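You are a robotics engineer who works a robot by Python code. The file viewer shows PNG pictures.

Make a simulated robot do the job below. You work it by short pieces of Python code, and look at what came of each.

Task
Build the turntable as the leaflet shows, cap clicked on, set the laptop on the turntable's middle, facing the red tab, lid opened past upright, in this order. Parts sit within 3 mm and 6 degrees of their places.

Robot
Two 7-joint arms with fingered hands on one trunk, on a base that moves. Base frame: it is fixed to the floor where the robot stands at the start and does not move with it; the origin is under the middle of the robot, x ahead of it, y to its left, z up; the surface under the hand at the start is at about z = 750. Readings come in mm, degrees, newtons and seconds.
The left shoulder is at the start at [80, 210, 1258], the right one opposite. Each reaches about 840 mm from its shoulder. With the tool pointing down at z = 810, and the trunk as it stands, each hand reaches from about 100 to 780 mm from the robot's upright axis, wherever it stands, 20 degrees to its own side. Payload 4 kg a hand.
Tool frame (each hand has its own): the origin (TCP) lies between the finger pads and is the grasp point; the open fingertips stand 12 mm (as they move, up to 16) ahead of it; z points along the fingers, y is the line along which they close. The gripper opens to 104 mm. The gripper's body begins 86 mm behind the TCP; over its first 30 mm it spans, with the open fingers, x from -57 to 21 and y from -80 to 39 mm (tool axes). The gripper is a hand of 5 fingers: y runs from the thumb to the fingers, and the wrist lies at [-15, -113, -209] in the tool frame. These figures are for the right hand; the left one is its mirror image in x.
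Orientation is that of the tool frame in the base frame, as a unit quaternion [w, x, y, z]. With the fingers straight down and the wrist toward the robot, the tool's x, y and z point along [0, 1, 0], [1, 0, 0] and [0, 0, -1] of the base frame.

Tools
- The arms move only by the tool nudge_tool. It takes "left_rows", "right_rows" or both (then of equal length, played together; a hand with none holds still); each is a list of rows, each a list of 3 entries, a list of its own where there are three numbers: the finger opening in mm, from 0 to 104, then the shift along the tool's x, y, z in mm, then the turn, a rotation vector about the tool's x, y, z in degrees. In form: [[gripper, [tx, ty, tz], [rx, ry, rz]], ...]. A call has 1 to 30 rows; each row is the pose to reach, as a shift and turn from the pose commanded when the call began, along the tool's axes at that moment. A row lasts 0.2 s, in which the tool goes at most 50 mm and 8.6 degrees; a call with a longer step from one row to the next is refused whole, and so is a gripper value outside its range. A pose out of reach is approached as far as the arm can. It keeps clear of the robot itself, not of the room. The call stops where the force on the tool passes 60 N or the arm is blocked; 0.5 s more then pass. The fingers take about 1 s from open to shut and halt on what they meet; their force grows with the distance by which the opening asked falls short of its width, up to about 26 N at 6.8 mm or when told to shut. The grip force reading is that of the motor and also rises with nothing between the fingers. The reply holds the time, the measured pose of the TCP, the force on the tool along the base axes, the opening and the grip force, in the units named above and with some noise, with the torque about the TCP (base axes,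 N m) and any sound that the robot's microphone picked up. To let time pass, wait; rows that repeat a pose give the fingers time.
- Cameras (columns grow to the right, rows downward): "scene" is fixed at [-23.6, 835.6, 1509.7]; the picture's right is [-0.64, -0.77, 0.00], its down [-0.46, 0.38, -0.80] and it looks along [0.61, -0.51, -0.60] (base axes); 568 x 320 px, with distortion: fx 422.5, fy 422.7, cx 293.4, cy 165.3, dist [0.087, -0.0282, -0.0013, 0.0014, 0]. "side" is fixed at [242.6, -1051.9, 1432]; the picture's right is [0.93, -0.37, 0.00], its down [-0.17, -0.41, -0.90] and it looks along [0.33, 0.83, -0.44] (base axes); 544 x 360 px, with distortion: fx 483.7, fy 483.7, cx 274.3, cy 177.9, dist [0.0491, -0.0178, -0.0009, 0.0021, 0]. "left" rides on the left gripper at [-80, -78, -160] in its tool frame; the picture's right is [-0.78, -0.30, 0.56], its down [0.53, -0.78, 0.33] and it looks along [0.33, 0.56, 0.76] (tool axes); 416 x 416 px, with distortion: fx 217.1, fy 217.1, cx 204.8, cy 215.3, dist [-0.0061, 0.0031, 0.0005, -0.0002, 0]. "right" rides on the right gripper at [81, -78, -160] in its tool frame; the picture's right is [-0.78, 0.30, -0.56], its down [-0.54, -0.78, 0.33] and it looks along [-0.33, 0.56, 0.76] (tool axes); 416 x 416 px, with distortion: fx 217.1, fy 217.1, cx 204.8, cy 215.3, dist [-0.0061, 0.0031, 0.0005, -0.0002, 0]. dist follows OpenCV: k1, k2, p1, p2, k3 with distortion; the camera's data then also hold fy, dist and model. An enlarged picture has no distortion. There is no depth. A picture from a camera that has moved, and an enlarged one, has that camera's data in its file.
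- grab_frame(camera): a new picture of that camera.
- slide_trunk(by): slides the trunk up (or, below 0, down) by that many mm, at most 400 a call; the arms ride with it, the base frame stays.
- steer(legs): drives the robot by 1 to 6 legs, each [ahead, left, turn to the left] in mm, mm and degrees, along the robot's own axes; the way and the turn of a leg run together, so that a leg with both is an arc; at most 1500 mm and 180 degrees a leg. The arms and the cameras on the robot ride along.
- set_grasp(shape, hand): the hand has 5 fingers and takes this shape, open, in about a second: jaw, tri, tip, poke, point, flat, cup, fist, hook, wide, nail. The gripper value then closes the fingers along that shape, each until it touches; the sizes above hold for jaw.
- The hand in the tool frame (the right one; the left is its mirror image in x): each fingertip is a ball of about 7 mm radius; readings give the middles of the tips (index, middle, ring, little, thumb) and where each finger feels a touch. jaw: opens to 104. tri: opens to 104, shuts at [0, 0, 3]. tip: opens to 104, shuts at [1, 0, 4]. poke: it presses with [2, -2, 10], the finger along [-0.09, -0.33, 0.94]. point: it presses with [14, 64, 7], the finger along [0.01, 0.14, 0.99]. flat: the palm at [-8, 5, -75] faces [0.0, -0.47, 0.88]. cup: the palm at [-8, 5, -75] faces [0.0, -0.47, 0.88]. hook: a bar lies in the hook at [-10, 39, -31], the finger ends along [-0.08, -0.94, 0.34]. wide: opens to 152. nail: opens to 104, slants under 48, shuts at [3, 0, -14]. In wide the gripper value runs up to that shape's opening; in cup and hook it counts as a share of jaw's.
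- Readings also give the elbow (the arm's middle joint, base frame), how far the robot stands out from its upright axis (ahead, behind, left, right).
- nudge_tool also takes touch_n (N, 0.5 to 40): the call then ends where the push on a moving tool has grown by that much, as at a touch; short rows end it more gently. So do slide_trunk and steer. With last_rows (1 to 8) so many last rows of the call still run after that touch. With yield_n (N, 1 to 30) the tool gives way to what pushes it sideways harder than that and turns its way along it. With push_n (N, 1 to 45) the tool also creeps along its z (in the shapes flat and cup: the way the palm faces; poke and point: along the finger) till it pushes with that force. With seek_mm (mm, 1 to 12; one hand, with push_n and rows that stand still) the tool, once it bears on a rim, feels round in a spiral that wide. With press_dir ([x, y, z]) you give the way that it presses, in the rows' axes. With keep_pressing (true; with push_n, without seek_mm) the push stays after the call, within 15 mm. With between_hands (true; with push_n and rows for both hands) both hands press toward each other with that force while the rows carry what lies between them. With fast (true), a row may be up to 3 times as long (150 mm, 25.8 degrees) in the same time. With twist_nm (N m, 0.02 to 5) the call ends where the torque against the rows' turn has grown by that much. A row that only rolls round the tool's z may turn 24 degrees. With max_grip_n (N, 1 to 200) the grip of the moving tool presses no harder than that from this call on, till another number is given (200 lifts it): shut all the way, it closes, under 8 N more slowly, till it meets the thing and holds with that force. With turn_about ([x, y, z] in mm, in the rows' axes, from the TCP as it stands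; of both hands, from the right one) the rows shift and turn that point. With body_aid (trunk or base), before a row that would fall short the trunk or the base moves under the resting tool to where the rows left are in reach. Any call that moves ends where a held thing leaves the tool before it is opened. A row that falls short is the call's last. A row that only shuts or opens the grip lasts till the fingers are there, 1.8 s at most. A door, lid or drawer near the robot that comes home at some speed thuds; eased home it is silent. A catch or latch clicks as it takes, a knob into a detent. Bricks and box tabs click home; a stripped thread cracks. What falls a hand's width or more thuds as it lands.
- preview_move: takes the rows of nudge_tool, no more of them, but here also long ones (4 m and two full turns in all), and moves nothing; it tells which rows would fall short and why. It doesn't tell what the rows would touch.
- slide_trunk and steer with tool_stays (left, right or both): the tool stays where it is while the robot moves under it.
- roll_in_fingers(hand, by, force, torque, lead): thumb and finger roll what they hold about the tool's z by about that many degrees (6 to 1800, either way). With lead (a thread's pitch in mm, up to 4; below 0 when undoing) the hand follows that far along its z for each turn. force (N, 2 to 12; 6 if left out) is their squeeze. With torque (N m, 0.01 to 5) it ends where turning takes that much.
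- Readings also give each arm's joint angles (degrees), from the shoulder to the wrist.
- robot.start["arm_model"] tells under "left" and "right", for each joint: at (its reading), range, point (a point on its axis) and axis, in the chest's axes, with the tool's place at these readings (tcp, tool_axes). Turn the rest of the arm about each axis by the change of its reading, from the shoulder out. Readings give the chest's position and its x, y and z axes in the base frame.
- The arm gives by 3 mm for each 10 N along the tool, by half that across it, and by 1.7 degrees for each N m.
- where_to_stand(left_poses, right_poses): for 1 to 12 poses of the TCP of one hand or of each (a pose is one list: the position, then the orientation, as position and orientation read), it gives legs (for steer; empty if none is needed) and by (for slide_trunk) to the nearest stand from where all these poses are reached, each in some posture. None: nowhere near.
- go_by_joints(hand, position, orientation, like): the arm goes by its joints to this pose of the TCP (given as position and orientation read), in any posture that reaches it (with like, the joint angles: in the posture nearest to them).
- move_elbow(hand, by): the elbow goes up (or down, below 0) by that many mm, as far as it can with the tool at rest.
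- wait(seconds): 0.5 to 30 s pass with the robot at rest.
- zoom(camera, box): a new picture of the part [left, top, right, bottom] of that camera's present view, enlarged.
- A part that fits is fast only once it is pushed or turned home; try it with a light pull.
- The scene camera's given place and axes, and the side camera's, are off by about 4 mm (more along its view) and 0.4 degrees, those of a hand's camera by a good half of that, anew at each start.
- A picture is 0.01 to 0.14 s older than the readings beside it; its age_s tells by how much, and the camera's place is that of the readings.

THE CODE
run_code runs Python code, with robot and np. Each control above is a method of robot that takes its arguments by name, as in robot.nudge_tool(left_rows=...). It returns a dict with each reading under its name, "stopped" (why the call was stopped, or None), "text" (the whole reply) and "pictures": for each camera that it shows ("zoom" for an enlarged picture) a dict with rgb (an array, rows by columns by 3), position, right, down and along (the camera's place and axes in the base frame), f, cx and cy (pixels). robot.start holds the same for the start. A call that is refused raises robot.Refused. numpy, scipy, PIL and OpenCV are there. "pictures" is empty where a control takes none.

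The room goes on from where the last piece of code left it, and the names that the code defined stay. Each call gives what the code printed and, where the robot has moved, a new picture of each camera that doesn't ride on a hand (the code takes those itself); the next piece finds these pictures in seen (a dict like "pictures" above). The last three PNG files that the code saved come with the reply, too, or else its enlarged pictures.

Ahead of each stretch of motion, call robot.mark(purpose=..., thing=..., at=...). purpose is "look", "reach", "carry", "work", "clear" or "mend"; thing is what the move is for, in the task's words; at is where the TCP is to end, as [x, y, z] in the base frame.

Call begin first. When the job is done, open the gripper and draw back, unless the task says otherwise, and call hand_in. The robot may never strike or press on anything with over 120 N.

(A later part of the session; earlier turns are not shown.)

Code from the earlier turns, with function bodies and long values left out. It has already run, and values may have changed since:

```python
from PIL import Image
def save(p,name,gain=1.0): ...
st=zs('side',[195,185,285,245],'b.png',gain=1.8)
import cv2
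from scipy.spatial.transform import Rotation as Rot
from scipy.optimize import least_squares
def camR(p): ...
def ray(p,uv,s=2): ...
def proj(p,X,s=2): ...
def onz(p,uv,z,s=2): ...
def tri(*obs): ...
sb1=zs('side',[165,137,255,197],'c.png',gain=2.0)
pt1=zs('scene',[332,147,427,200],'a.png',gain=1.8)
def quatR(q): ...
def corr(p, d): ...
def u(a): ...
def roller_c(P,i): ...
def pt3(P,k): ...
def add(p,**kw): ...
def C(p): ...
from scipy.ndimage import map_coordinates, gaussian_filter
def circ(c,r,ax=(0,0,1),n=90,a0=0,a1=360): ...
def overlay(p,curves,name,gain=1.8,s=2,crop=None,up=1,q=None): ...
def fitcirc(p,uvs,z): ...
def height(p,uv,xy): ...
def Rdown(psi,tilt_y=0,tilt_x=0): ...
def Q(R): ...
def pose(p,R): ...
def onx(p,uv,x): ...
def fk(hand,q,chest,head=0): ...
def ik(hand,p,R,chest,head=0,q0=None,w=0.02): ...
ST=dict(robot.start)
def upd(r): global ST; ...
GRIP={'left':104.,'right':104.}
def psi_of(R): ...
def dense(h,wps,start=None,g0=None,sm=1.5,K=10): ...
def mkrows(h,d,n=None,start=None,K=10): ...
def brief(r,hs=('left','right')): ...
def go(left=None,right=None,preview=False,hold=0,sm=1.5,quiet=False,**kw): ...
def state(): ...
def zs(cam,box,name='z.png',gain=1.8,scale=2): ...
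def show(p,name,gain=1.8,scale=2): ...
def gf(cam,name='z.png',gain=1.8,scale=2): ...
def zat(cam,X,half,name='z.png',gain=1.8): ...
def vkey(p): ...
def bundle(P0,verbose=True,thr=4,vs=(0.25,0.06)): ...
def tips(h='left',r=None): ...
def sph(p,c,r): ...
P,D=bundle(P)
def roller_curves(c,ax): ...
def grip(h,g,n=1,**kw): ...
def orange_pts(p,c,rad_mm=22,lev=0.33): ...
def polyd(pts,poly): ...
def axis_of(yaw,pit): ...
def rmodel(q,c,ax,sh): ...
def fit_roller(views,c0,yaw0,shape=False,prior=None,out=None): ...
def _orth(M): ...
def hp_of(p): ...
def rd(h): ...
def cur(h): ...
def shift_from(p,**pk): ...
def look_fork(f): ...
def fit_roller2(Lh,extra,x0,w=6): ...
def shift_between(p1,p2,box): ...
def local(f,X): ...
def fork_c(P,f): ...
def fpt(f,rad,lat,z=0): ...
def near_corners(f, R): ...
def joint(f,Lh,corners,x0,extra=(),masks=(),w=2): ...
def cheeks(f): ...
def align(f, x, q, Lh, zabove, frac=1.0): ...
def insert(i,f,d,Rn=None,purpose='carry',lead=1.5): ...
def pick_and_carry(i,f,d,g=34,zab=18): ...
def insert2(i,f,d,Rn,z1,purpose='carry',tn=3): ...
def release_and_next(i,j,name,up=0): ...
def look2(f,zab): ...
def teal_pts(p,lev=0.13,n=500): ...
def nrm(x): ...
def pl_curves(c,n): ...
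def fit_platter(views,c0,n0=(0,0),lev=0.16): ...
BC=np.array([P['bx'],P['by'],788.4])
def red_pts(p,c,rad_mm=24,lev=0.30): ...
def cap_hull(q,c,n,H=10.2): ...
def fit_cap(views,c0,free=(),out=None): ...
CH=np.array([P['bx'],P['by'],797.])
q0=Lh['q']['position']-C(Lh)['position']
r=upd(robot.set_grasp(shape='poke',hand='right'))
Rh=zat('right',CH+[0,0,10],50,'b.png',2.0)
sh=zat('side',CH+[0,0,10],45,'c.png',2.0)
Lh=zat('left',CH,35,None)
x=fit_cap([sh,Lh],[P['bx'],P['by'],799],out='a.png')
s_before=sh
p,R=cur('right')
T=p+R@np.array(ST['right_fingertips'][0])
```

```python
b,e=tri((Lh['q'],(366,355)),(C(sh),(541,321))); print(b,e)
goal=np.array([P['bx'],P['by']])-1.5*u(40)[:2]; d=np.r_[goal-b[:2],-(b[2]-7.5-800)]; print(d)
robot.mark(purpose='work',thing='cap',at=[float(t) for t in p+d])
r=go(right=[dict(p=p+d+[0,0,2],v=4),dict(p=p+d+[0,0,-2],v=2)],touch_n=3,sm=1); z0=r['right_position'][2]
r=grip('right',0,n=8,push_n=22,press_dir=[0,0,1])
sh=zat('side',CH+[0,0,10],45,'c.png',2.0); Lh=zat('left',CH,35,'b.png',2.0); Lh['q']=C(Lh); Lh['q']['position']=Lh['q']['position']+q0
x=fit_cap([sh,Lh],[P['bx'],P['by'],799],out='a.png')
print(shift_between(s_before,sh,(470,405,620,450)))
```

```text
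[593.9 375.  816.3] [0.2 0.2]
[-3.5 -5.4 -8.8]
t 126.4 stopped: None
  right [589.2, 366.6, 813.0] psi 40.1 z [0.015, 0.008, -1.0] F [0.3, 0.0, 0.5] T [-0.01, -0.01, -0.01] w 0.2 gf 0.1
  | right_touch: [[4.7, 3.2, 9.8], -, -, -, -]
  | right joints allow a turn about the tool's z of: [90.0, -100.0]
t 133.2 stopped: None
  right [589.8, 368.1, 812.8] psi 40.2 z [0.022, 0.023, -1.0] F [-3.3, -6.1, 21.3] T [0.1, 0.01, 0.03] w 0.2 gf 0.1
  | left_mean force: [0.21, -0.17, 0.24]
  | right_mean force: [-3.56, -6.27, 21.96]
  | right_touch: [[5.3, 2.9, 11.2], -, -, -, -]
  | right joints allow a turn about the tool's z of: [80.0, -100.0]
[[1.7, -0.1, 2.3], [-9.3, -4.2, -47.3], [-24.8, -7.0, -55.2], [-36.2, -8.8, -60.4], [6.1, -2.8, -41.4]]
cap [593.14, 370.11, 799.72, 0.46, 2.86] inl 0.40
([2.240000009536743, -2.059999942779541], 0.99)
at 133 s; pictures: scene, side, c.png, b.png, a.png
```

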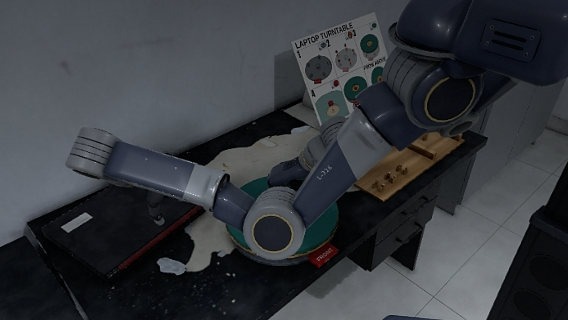

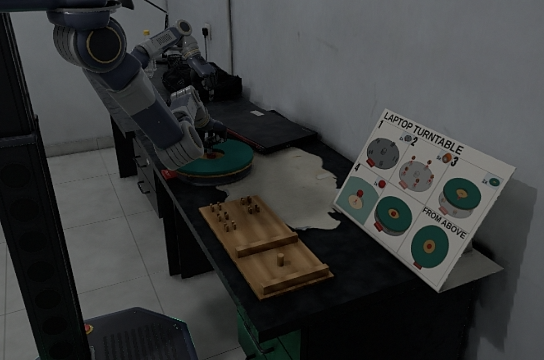

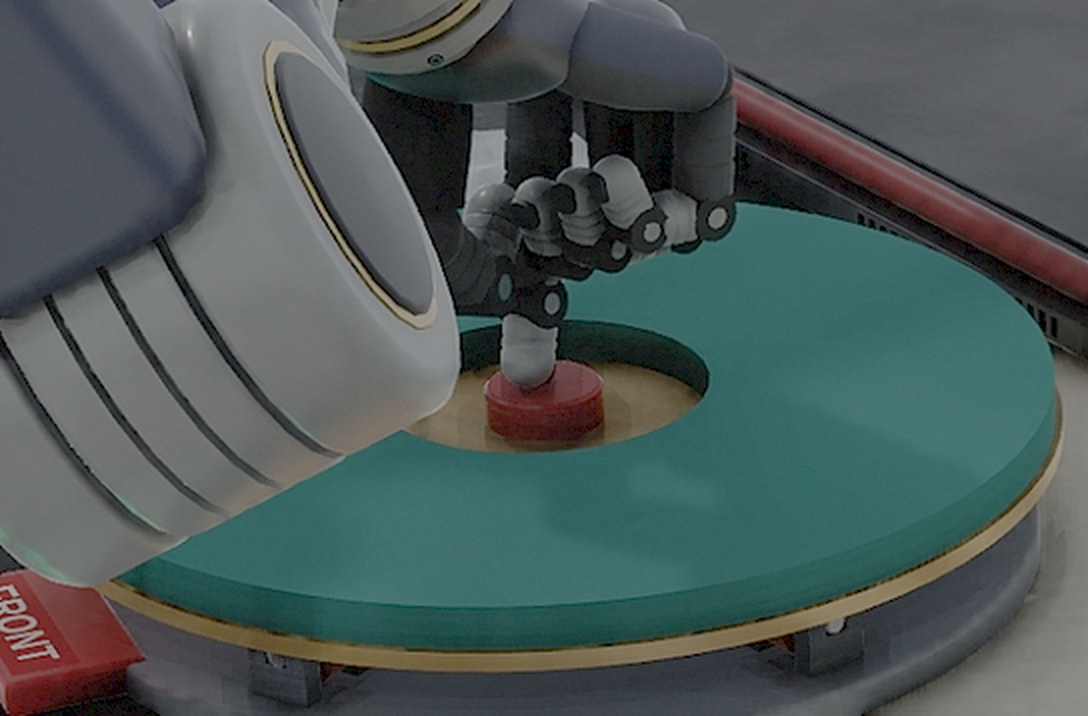

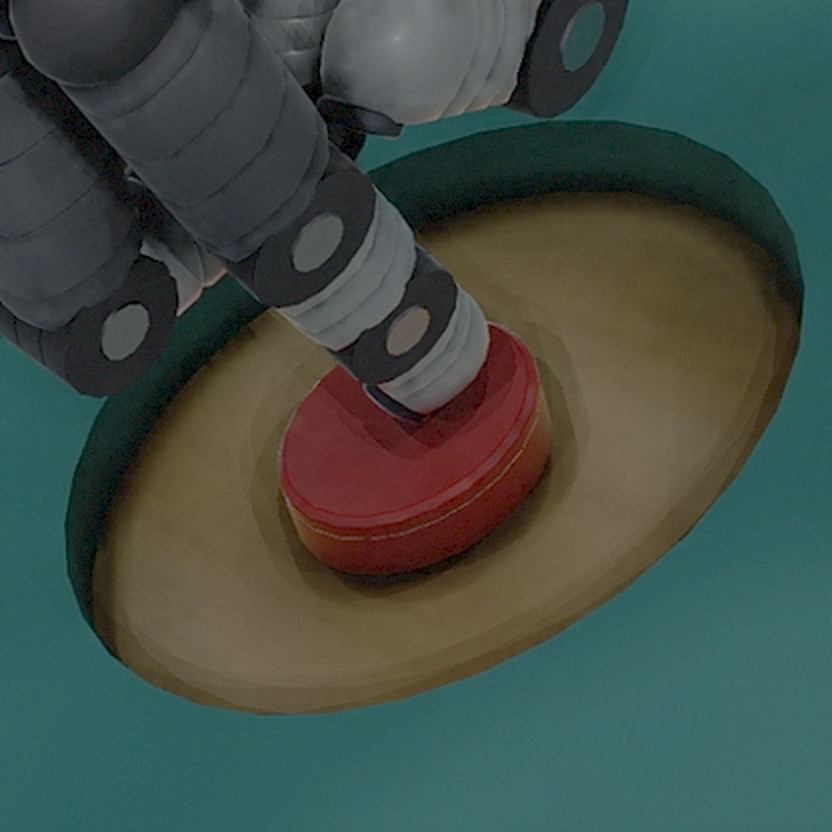

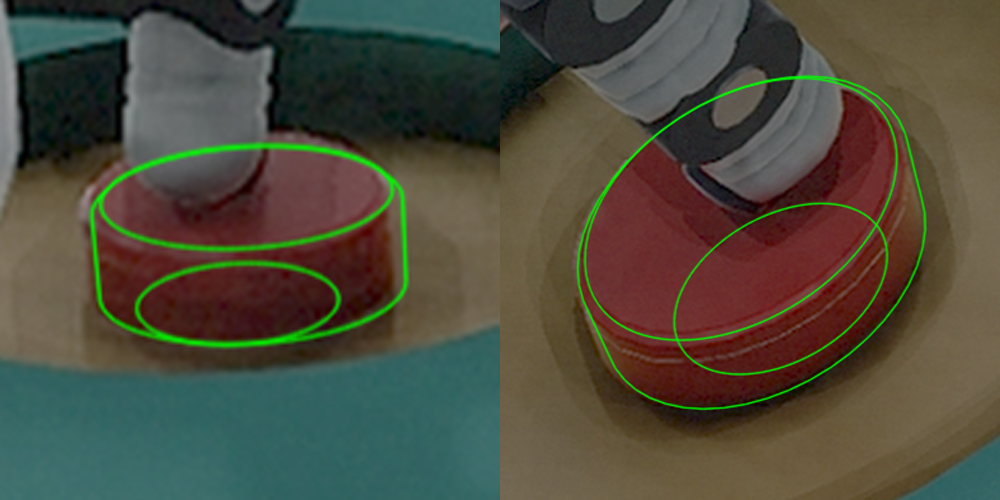

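```python
def up2(p,sig=1.0):
    a=cv2.resize(p['rgb'].astype(np.float32),None,fx=2,fy=2,interpolation=cv2.INTER_CUBIC); return np.sqrt(np.maximum(cv2.GaussianBlur(a,(0,0),sig),0))
def edge_pts(p,q,X,rng=5,img=None,minstr=0.03):
    img=up2(p) if img is None else img
    uv=proj(q,X); t=np.gradient(uv,axis=0); n=np.c_[t[:,1],-t[:,0]]; n/=np.linalg.norm(n,axis=1)[:,None]+1e-9
    s=np.arange(-rng,rng+0.01,0.25); out=[]
    for i,(a,b) in enumerate(zip(uv,n)):
        xy=a+s[:,None]*b
        if xy.min()<1 or xy[:,0].max()>img.shape[1]-2 or xy[:,1].max()>img.shape[0]-2: continue
        pr=np.stack([map_coordinates(img[...,k],[xy[:,1],xy[:,0]],order=1) for k in range(3)],1)
        g=np.linalg.norm(np.gradient(pr,0.25,axis=0),axis=1); j=np.argmax(g)
        if g[j]>minstr and 0<j<len(s)-1: out.append((i,xy[j],b))
    return out
def edge_fit(p,curvefn,x0,q=None,rngs=(8,4,3),prior=None):
    q=q or C(p); img=up2(p); x=np.array(x0,float)
    for rng in rngs:
        E=[edge_pts(p,q,X,rng,img) for X in curvefn(x)]
        def res(y):
            r=[]
            for X,e in zip(curvefn(y),E):
                if e: uv=proj(q,X[[k[0] for k in e]]); r.append(((uv-np.array([k[1] for k in e]))*np.array([k[2] for k in e])).sum(1))
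            if prior: r.append(prior(y))
            return np.concatenate(r)
        s=least_squares(res,x,loss='cauchy',f_scale=0.7); x=s.x
    return x,np.mean(np.abs(s.fun)<1)
def arc(c,r,p,a0,a1,n=60):
    v=C(p)['position']-c; a=np.degrees(np.arctan2(v[1],v[0])); t=np.radians(np.linspace(a+a0,a+a1,n)); return np.c_[c[0]+r*np.cos(t),c[1]+r*np.sin(t),np.full(n,c[2])]
def wellfn(p):
    return lambda x:[arc(np.r_[x[:2],799.8],x[2],p,-180,180,120),arc(np.r_[x[:2],799.8-x[3]],x[2],p,105,255)]
def capfn(p,c):
    return lambda x:[arc(np.r_[c+x[3:5],799.8+x[0]-0.35],15.65,p,115,245),arc(np.r_[c+x[3:5],799.8+x[0]-x[1]],x[2],p,-70,70)]
for p_ in (s_before,sh,Lh):
    w,inl=edge_fit(p_,wellfn(p_),[591.3,371.5,45,12]); 
    k,inl2=edge_fit(p_,capfn(p_,w[:2]),[0,10.2,15.8,0,0],prior=lambda y:np.r_[y[3:5]*30,(y[2]-15.8)*30])
    print(p_['cam'],np.round(w,2).tolist(),round(inl,2),np.round(k,2).tolist(),round(inl2,2))
overlay(Lh,wellfn(Lh)(w)+capfn(Lh,w[:2])(k),'a.png',2.0)
# same cap model on the tray pictures, for its height
for p_ in (st,pt1):
    c=pt3(P,'cap'); fn=lambda x:[arc(np.r_[x[:2],c[2]-0.35],15.65,p_,115,245),arc(np.r_[x[:2],c[2]-x[2]],15.8,p_,-70,70)]
    print(edge_fit(p_,fn,[c[0],c[1],10.2]))
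# post: spigot top
cs=[circ([P['bx'],P['by'],z],r_) for z,r_ in((793.1,3.0),(788.0,3.5),(788.0,8),(786.5,9.8),(781,9.8),(781,18))]
overlay(sb1,cs,'b.png',2.0,crop=(470,190,650,330),up=5)
```

```text
side [591.55, 369.75, 44.61, 11.64] 0.65 [0.56, 10.49, 15.8, -0.0, 0.8] 0.81
side [591.74, 370.44, 44.75, 11.62] 0.73 [0.8, 10.28, 15.8, 0.36, -0.0] 0.73
left [592.22, 371.72, 44.7, 11.79] 0.8 [-0.86, 9.68, 15.81, 0.5, 0.0] 0.69
(array([622.8, -16.6,  10.5]), np.float64(0.6470588235294118))
(array([623.6, -17.2,   9.7]), np.float64(1.0))
at 133 s; pictures: a.png, b.png
```

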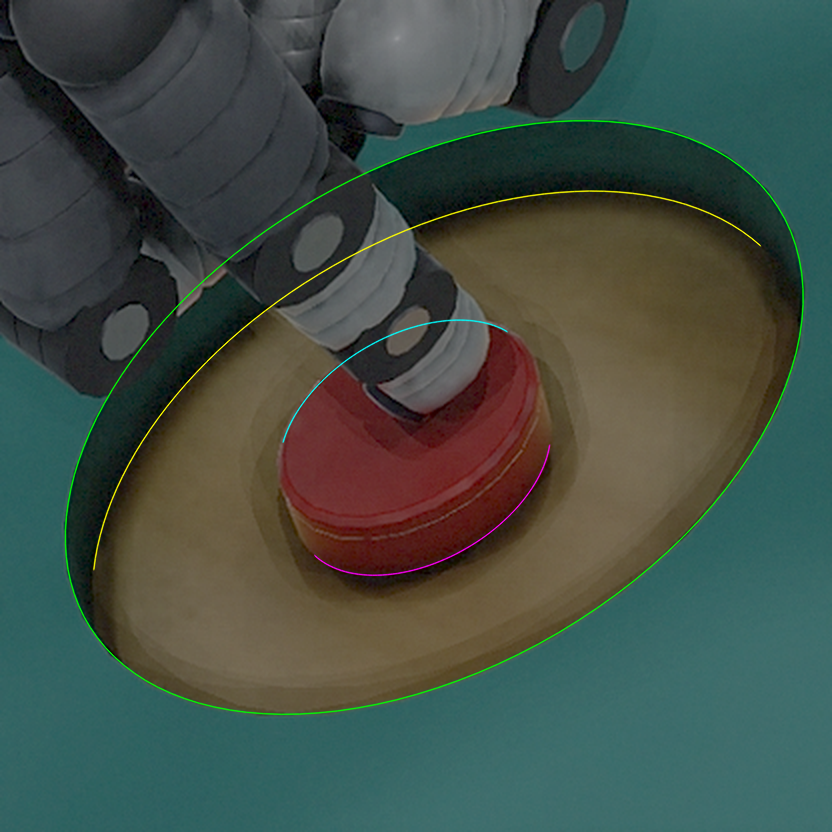

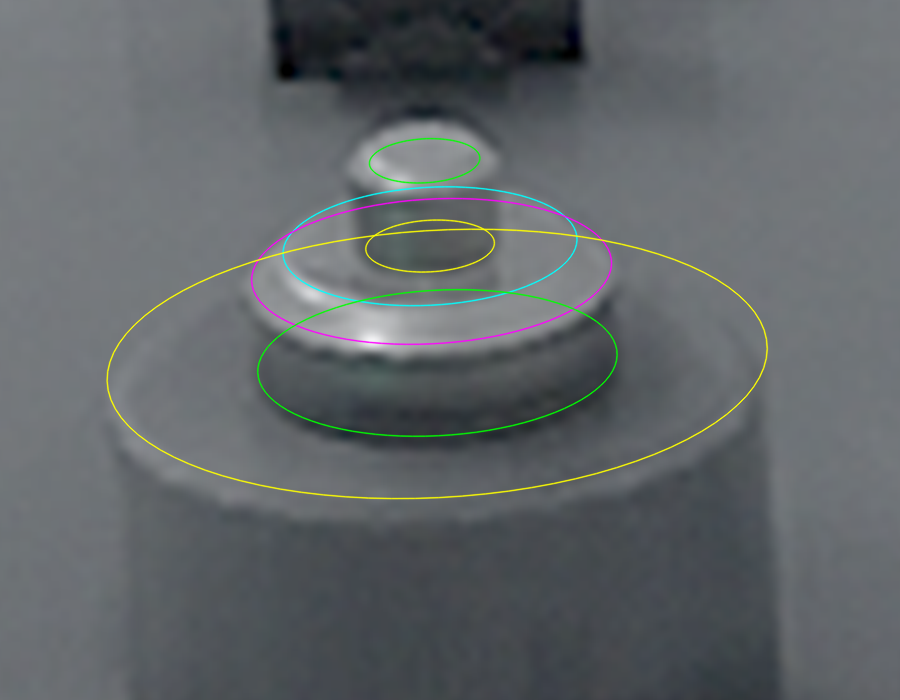

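```python
qL=C(Lh); qL['position']=qL['position']+np.r_[np.array([591.74,370.9])-w[:2],0]
b,e=tri((qL,(430,352)),(C(sh),(528,364))); print('ball',b,e)
print('nail',onz(qL,(418,420),800),onz(qL,(385,408),801))
cc,e=tri((qL,(409,418)),(C(sh),(544,383))); print('cap',cc,e)
p,R=cur('right'); print(p, p+R@[5.3,2.9,11.2], p+R@[1.7,-0.1,2.3])
sb3=zs('side',[165,137,255,197],None); print('base shift px',shift_between(sb1,sb3,(20,440,160,530)),shift_between(sb1,sb3,(500,550,900,600)))
```

```text
ball [587.6 369.1 806.9] [0.3 0.3]
nail [590.2 372.7 800. ] [594.  369.9 801. ]
cap [592.  371.3 799.6] [0.6 0.6]
[591.5 367.5 813.6] [590.5 373.7 802.5] [590.4 368.8 811.3]
base shift px ([3.1700000762939453, -1.7599999904632568], 0.95) ([-2.0999999046325684, -0.5099999904632568], 0.97)
at 133 s; pictures: 579_zoom.png
```

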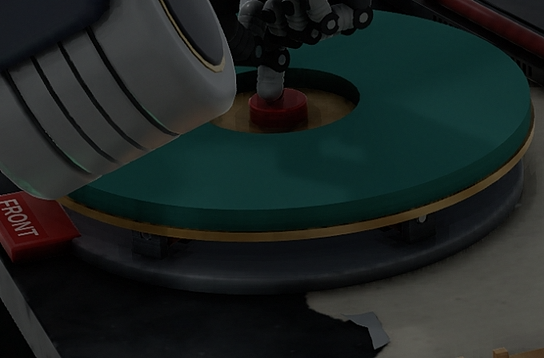

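```python
sh_=R.T@np.array([-1.4,-2.6,0])
rows=[[0,[float(t) for t in sh_*min(1,(i+1)/3)],[0,0,0]] for i in range(6)]
r=upd(robot.nudge_tool(right_rows=rows,push_n=36,press_dir=[0,0,1])); brief(r,['right']); print(r['right_fingertips'])
def capmeas(out='a.png'):
    res=[]
    sh=zat('side',CH+[0,0,10],45,None); Lh=zat('left',CH,35,None)
    for p_ in (sh,Lh):
        w,inl=edge_fit(p_,wellfn(p_),[591.8,371.3,44.7,11.7]); 
        k,inl2=edge_fit(p_,capfn(p_,w[:2]),[-1,10.2,15.8,0,0],rngs=(12,6,3),prior=lambda y:np.r_[y[3:5]*30,(y[2]-15.8)*30])
        print(p_['cam'],np.round(w,2).tolist(),round(inl,2),np.round(k,2).tolist(),round(inl2,2))
        overlay(p_,wellfn(p_)(w)+capfn(p_,w[:2])(k),'a.png' if p_ is sh else 'b.png',2.0)
    return sh,Lh
sh,Lh=capmeas()
```

```text
t 134.7 stopped: None
  right [589.9, 368.0, 812.3] psi 40.3 z [0.028, 0.038, -0.999] F [-3.9, -4.2, 36.2] T [0.2, 0.06, 0.0] w 0.2 gf 0.0
  | left_mean force: [0.21, -0.18, -0.04]
  | right_mean force: [-3.45, -4.55, 35.23]
  | right_touch: [[4.8, 3.2, 10.0], -, -, -, -]
  | right joints allow a turn about the tool's z of: [80.0, -90.0]
[[1.7, -0.1, 2.3], [-9.3, -4.2, -47.3], [-24.8, -7.0, -55.2], [-36.2, -8.8, -60.4], [6.1, -2.8, -41.4]]
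side [592.0, 370.42, 44.56, 11.62] 0.71 [1.05, 13.77, 15.8, 0.01, -0.0] 0.59
left [592.12, 373.07, 44.77, 11.92] 0.84 [-0.87, 9.72, 15.82, 0.5, 0.0] 0.66
at 135 s; pictures: scene, side, a.png, b.png
```

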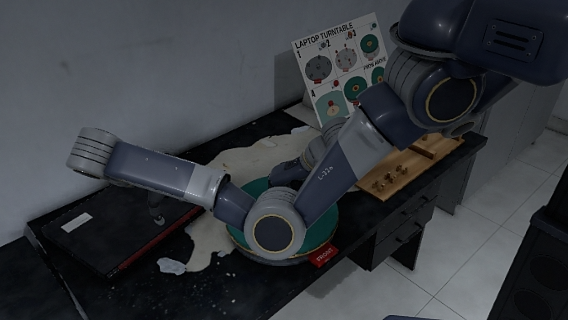

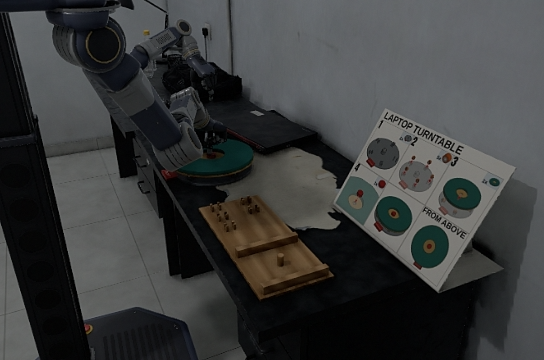

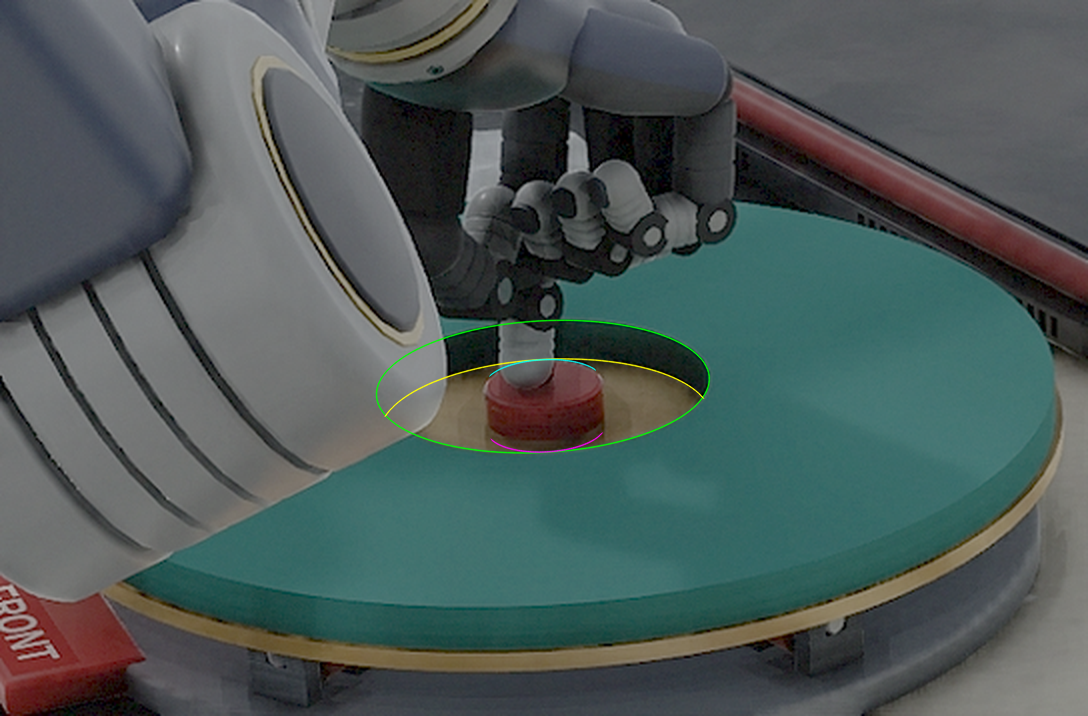

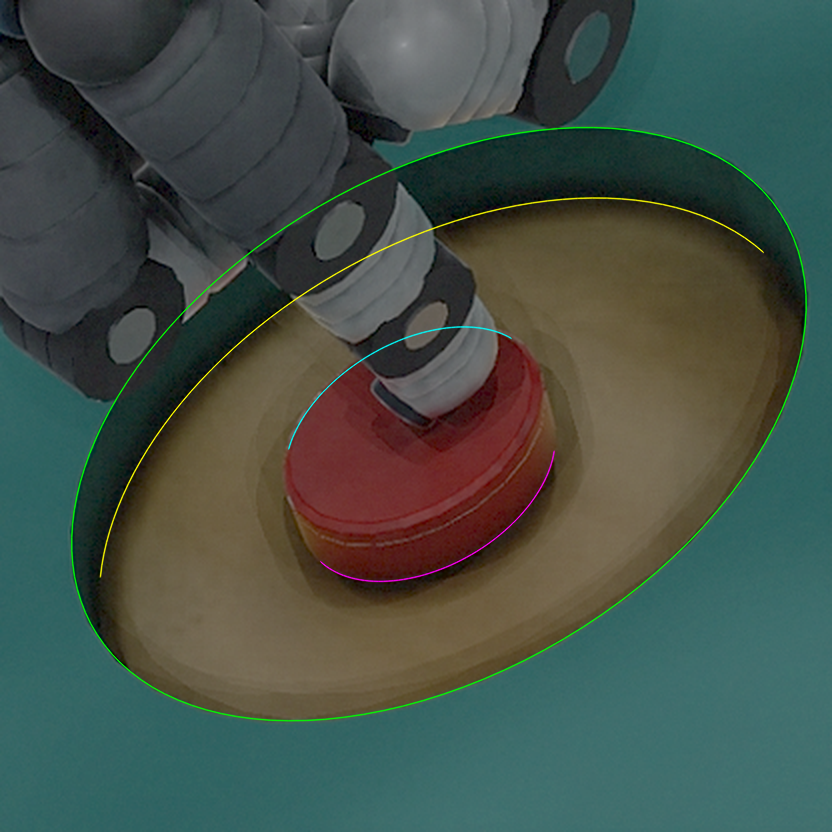

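```python
lf=zs('side',[348,184,438,244],None)
acc=np.mean([zs('side',[348,184,438,244],None)['rgb'].astype(float) for i in range(3)],0); print(np.abs(acc-lf['rgb']).mean())
a=np.clip(255*(acc/255.)**(1/1.8),0,255).astype(np.uint8); Image.fromarray(a).resize((1088,716),Image.LANCZOS).save('a.png')
Image.fromarray(a[120:230,210:340]).resize((1040,880),Image.BICUBIC).save('b.png')
lf2=zs('scene',[305,60,400,113],'c.png')
```

```text
0.7155898555884176
at 135 s; pictures: a.png, b.png, c.png
```

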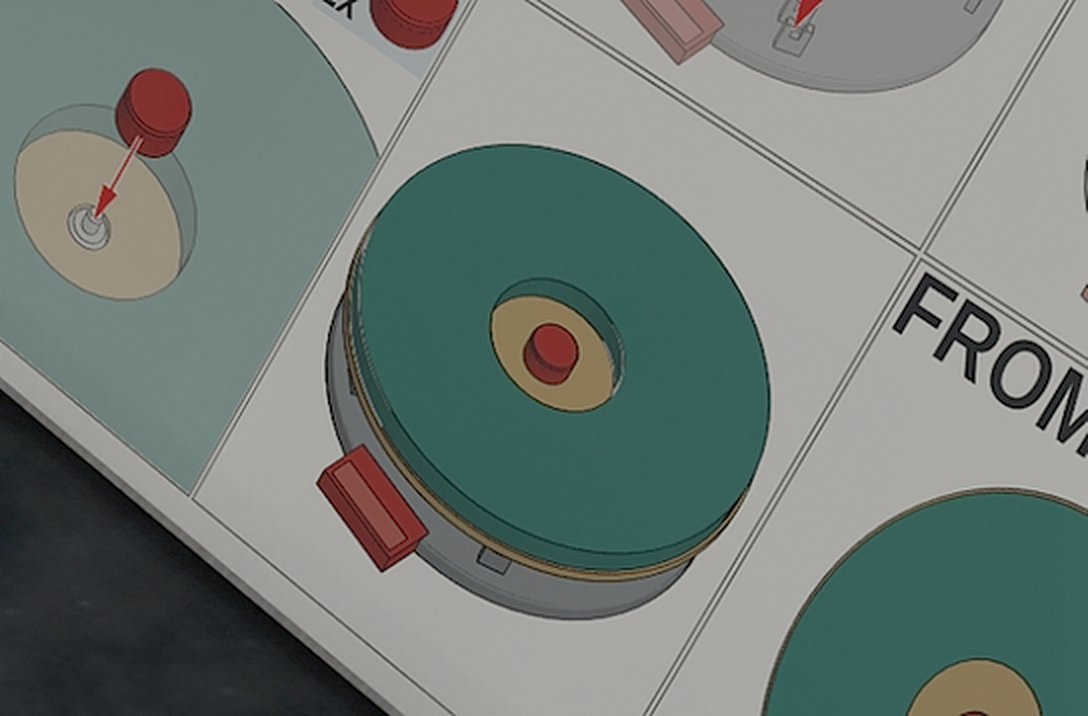

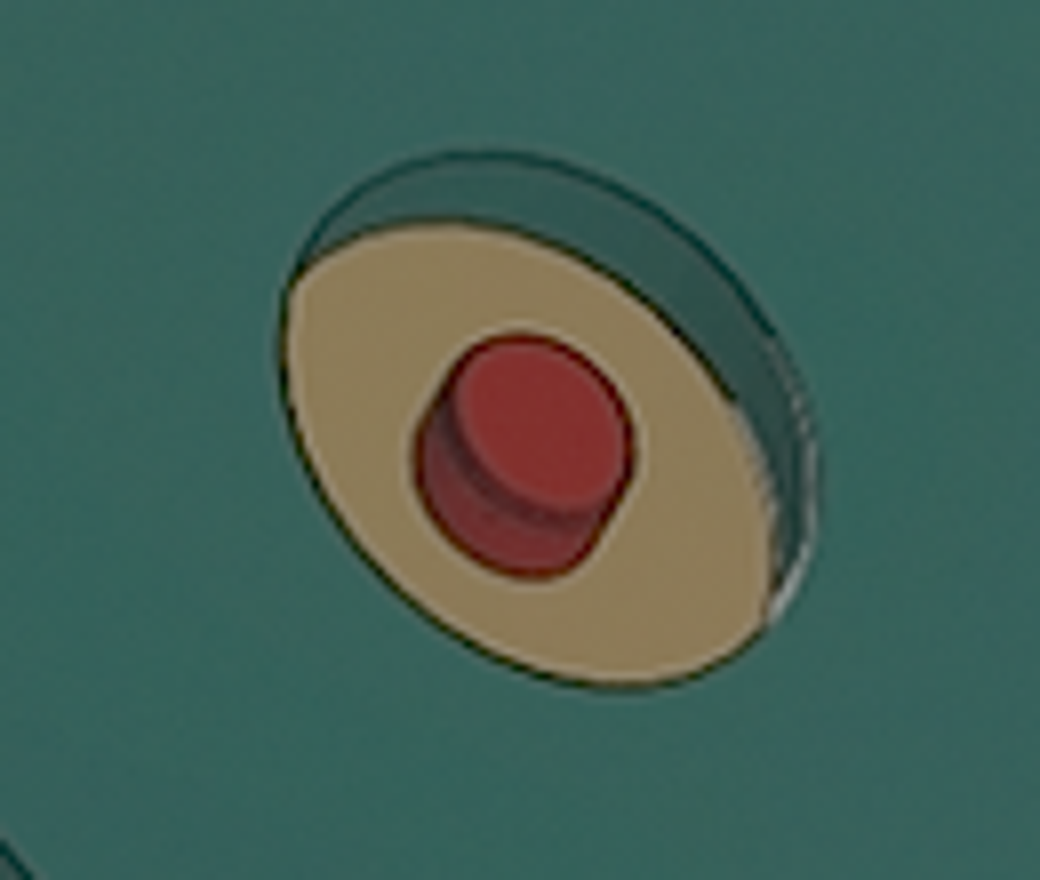

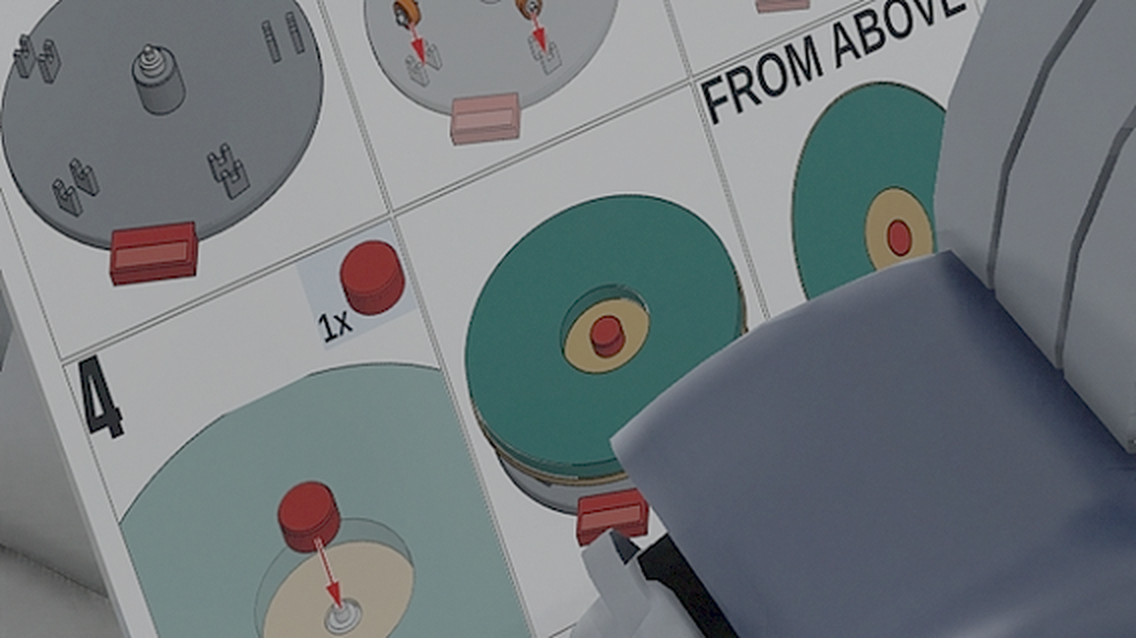

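```python
p,R=cur('right'); sh_=R.T@np.array([-2.2,-3.2,0])
rows=[[0,[float(t) for t in sh_*min(1,(i+1)/5)],[0,0,0]] for i in range(6)]
r=upd(robot.nudge_tool(right_rows=rows,push_n=34,press_dir=[0,0,1])); brief(r,['right']); print(r['right_fingertips'])
sh,Lh=capmeas()
```

```text
t 136.4 stopped: None
  right [585.5, 364.3, 812.0] psi 40.3 z [0.031, 0.039, -0.999] F [-3.9, -1.4, 32.8] T [0.25, -0.06, -0.02] w 0.2 gf 0.1
  | right_touch: [[3.9, 7.1, 10.8], -, -, -, -]
  | right joints allow a turn about the tool's z of: [90.0, -100.0]
[[1.9, 2.6, 3.6], [-9.3, -4.2, -47.3], [-24.8, -7.0, -55.2], [-36.2, -8.8, -60.4], [6.1, -2.8, -41.4]]
side [592.04, 370.46, 44.55, 11.64] 0.75 [1.04, 13.75, 15.8, 0.0, -0.0] 0.66
left [591.35, 372.4, 44.24, 10.59] 0.48 [-1.92, 9.8, 16.05, 0.61, -0.0] 0.65
at 136 s; pictures: scene, side, a.png, b.png
```

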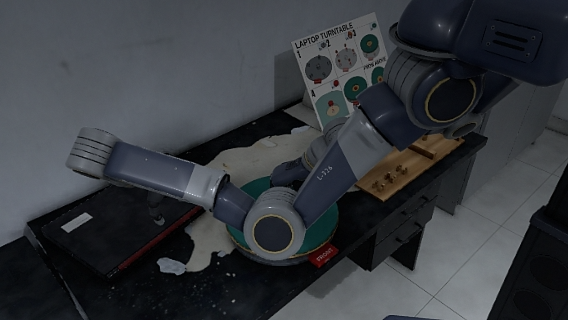

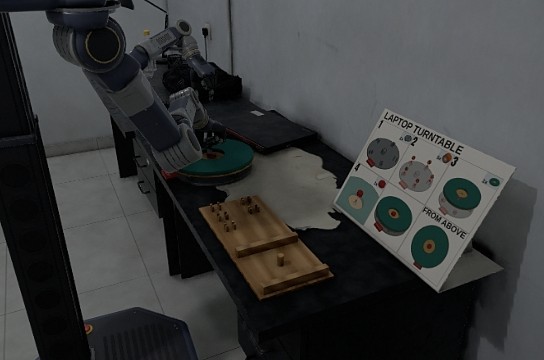

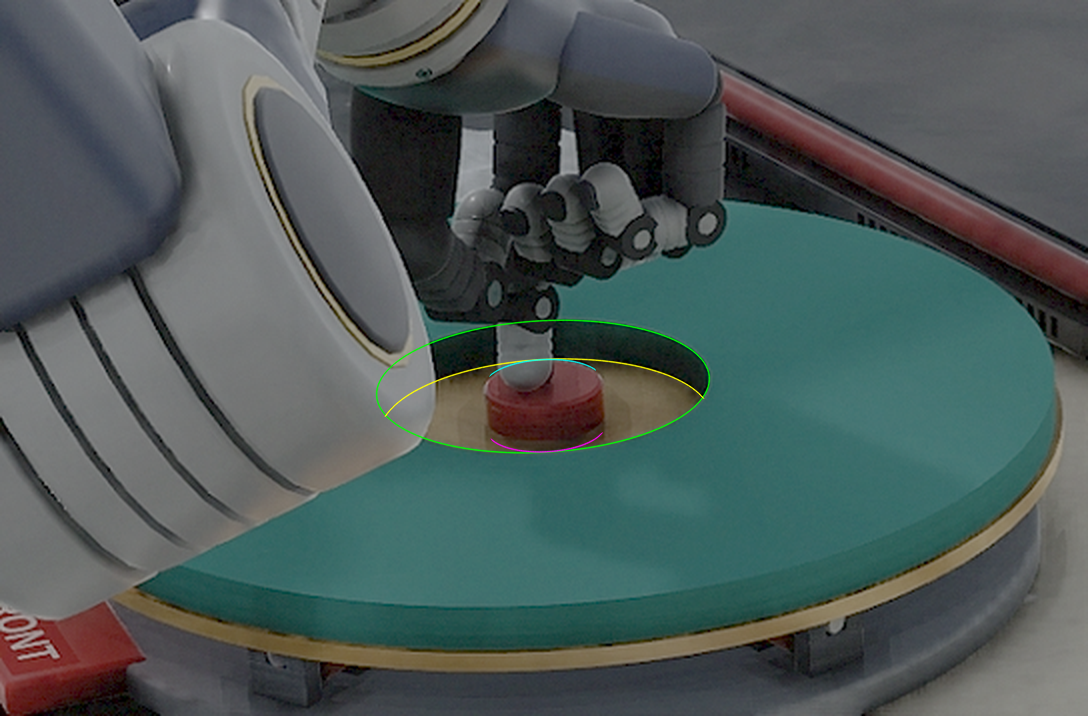

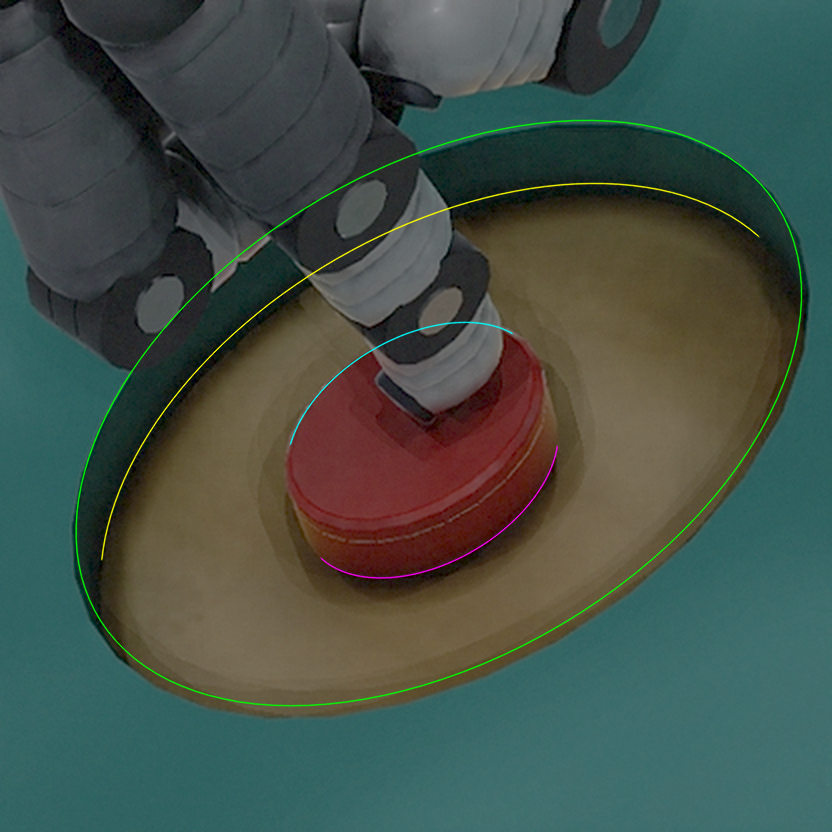

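```python
p,R=cur('right')
robot.mark(purpose='work',thing='cap',at=[592.5,371.5,803])
r=go(right=[dict(p=p+[1,1,22],v=11),dict(p=p+[8,8,38],R=Rot.from_rotvec([0,0,0]).as_matrix()@Rdown(40.2),v=11)],sm=1)
sh,Lh=capmeas()
r=upd(robot.set_grasp(shape='tri',hand='right')); brief(r,['right']); GRIP['right']=104
print(cur('right')[0])
```

```text
t 137.9 stopped: None
  right [593.9, 370.4, 830.2] psi 39.9 z [-0.019, -0.026, -0.999] F [0.0, 0.1, 0.6] T [-0.02, 0.03, 0.0] w 0.2 gf 0.0
  | right joints allow a turn about the tool's z of: [80.0, -90.0]
side [592.01, 370.52, 44.66, 11.63] 0.82 [1.05, 13.73, 15.8, 0.3, -0.0] 0.78
left [591.86, 371.43, 44.72, 11.87] 0.87 [-0.65, 9.61, 15.99, 0.46, -0.0] 0.73
t 138.8 stopped: None
  right [593.8, 370.7, 829.9] psi 39.9 z [-0.019, -0.026, -0.999] F [0.1, -0.4, -0.3] T [-0.03, 0.04, 0.0] w 94.4 gf 0.0
[595.1 368.4 831.1]
at 139 s; pictures: scene, side, a.png, b.png
```

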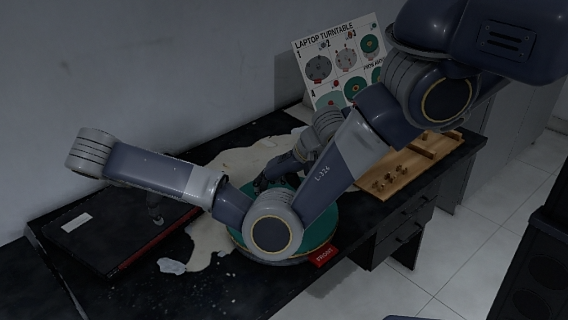

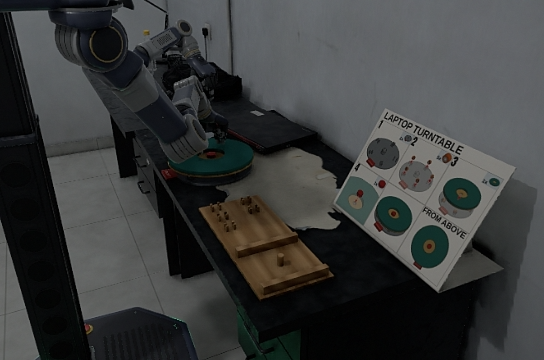

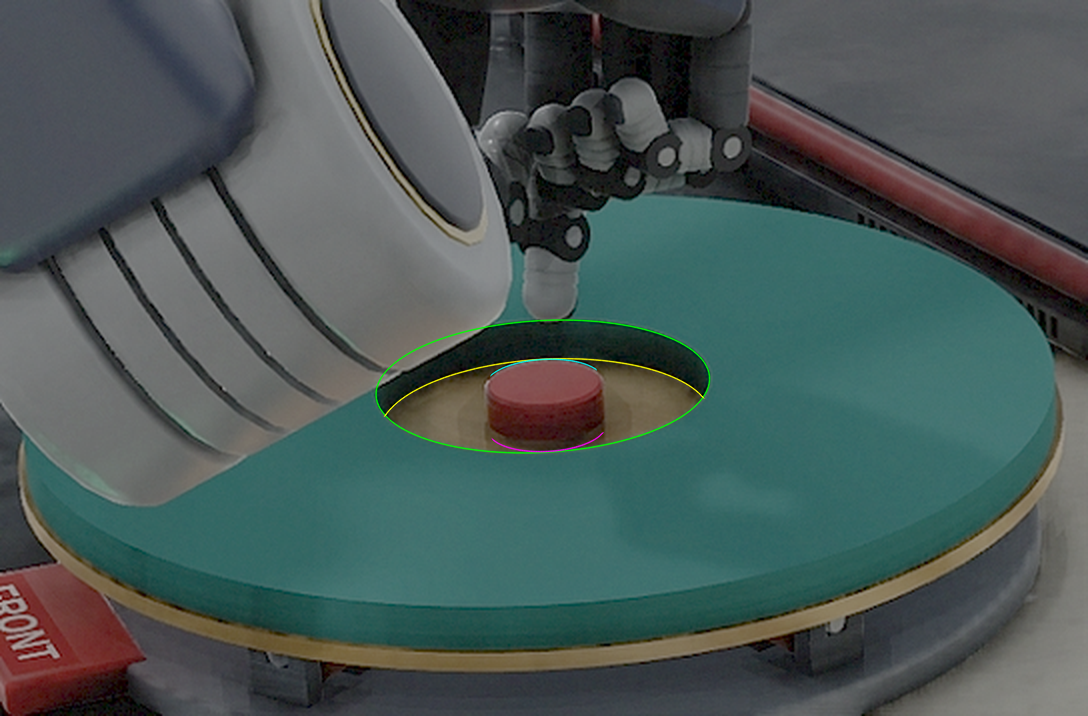

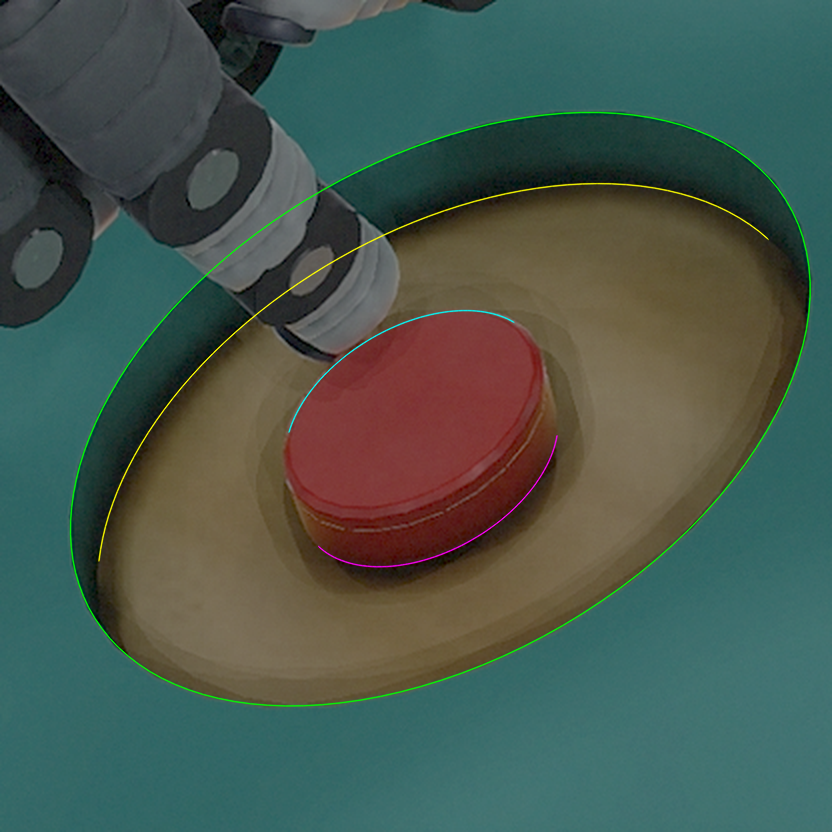

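```python
p,R=cur('right'); pr=rd('right')[0]; tp=p+np.array([593.2,371.9,803.6])-pr
GRIP['right']=46
r=go(right=[dict(p=tp+[0,0,17],R=Rdown(40),g=46,n=4),dict(p=tp+[0,0,4],v=6),dict(p=tp,v=3)],touch_n=3,sm=1)
r=grip('right',0,n=3,max_grip_n=14)
Rh=zat('right',CH,36,'a.png',2.0); s0=zat('side',CH+[0,0,10],45,'b.png',2.0)
```

```text
t 141.1 stopped: None
  right [593.4, 371.0, 804.2] psi 39.9 z [0.001, -0.003, -1.0] F [-0.4, 0.3, -0.1] T [-0.01, -0.03, 0.0] w 41.7 gf 0.2
  | right joints allow a turn about the tool's z of: [80.0, -90.0]
t 142.8 stopped: None
  right [593.4, 371.0, 804.2] psi 39.9 z [-0.002, -0.004, -1.0] F [-0.6, 0.3, 0.4] T [0.01, 0.0, -0.03] w 25.1 gf 9.9
  | left_mean force: [0.23, -0.1, 0.06]
  | right_mean force: [0.23, 0.15, 0.08]
  | right_touch: [[7.2, 15.5, 4.0], [-7.3, 13.9, 3.4], -, -, [1.0, -14.7, 2.9]]
  | right joints allow a turn about the tool's z of: [80.0, -90.0]
[[8.2, 18.8, 4.4], [-9.7, 20.2, 3.8], [-25.6, -6.6, -61.1], [-36.4, -7.8, -65.9], [0.2, -21.7, 2.7]]
at 143 s; pictures: scene, side, a.png, b.png
```

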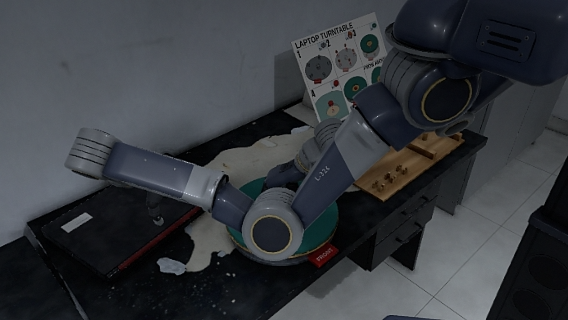

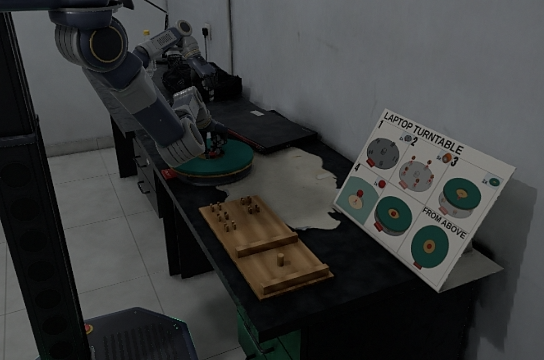

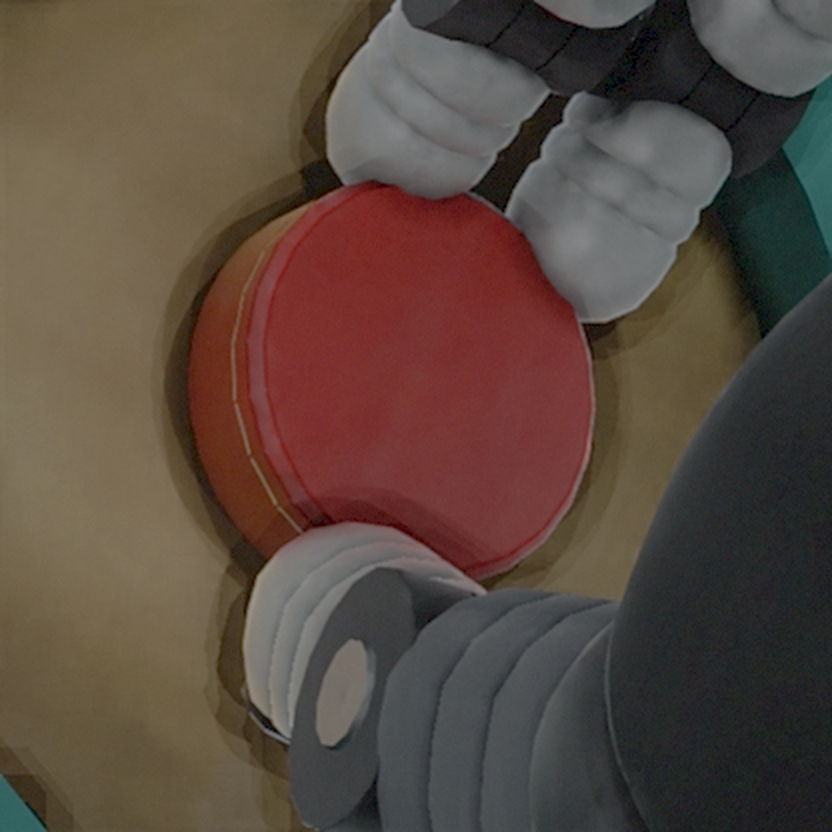

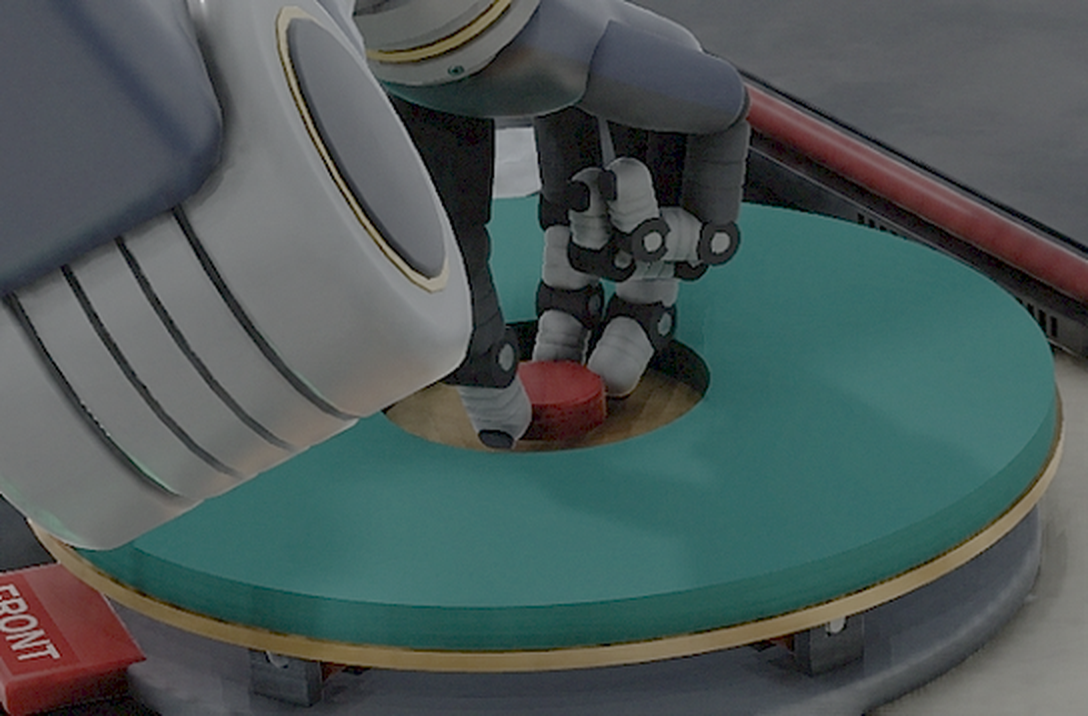

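```python
p,R=cur('right')
r=go(right=[dict(n=2),dict(p=p+[0,0,3.0],v=0.8)],touch_n=3.5,sm=0,hold=3); print(r['right_fingertips'])
Rh=zat('right',CH,36,'a.png',2.0); s1=zat('side',CH+[0,0,10],45,'b.png',2.0)
print(shift_between(s0,s1,(535,380,600,445)))
```

```text
t 145.4 stopped: stopped in row 9 (right hand): the force on the tool changed by as much as was asked; the commanded pose now lies on the row's line, as far along as the tool got
  right [594.3, 371.2, 808.9] psi 39.9 z [-0.002, -0.004, -1.0] F [-1.2, 0.3, 2.1] T [-0.02, -0.02, 0.0] w 21.5 gf 5.4
  | left_mean force: [0.05, 0.19, 0.12]
  | right_mean force: [-0.81, -0.67, -1.13]
  | right_touch: [[7.5, 13.0, 8.1], [-7.2, 13.6, 7.5], -, -, [0.1, -16.4, 7.0]]
  | right joints allow a turn about the tool's z of: [80.0, -90.0]
  | stopped in row 9 (right hand): the force on the tool changed by as much as was asked; the commanded pose now lies on the row's line, as far along as the tool got
[[8.2, 17.0, 4.0], [-8.7, 16.0, 3.4], [-24.9, -4.9, -62.2], [-35.2, -5.5, -67.8], [-0.5, -20.3, 3.4]]
([-0.6000000238418579, 0.800000011920929], 0.98)
at 145 s; pictures: scene, side, a.png, b.png
```

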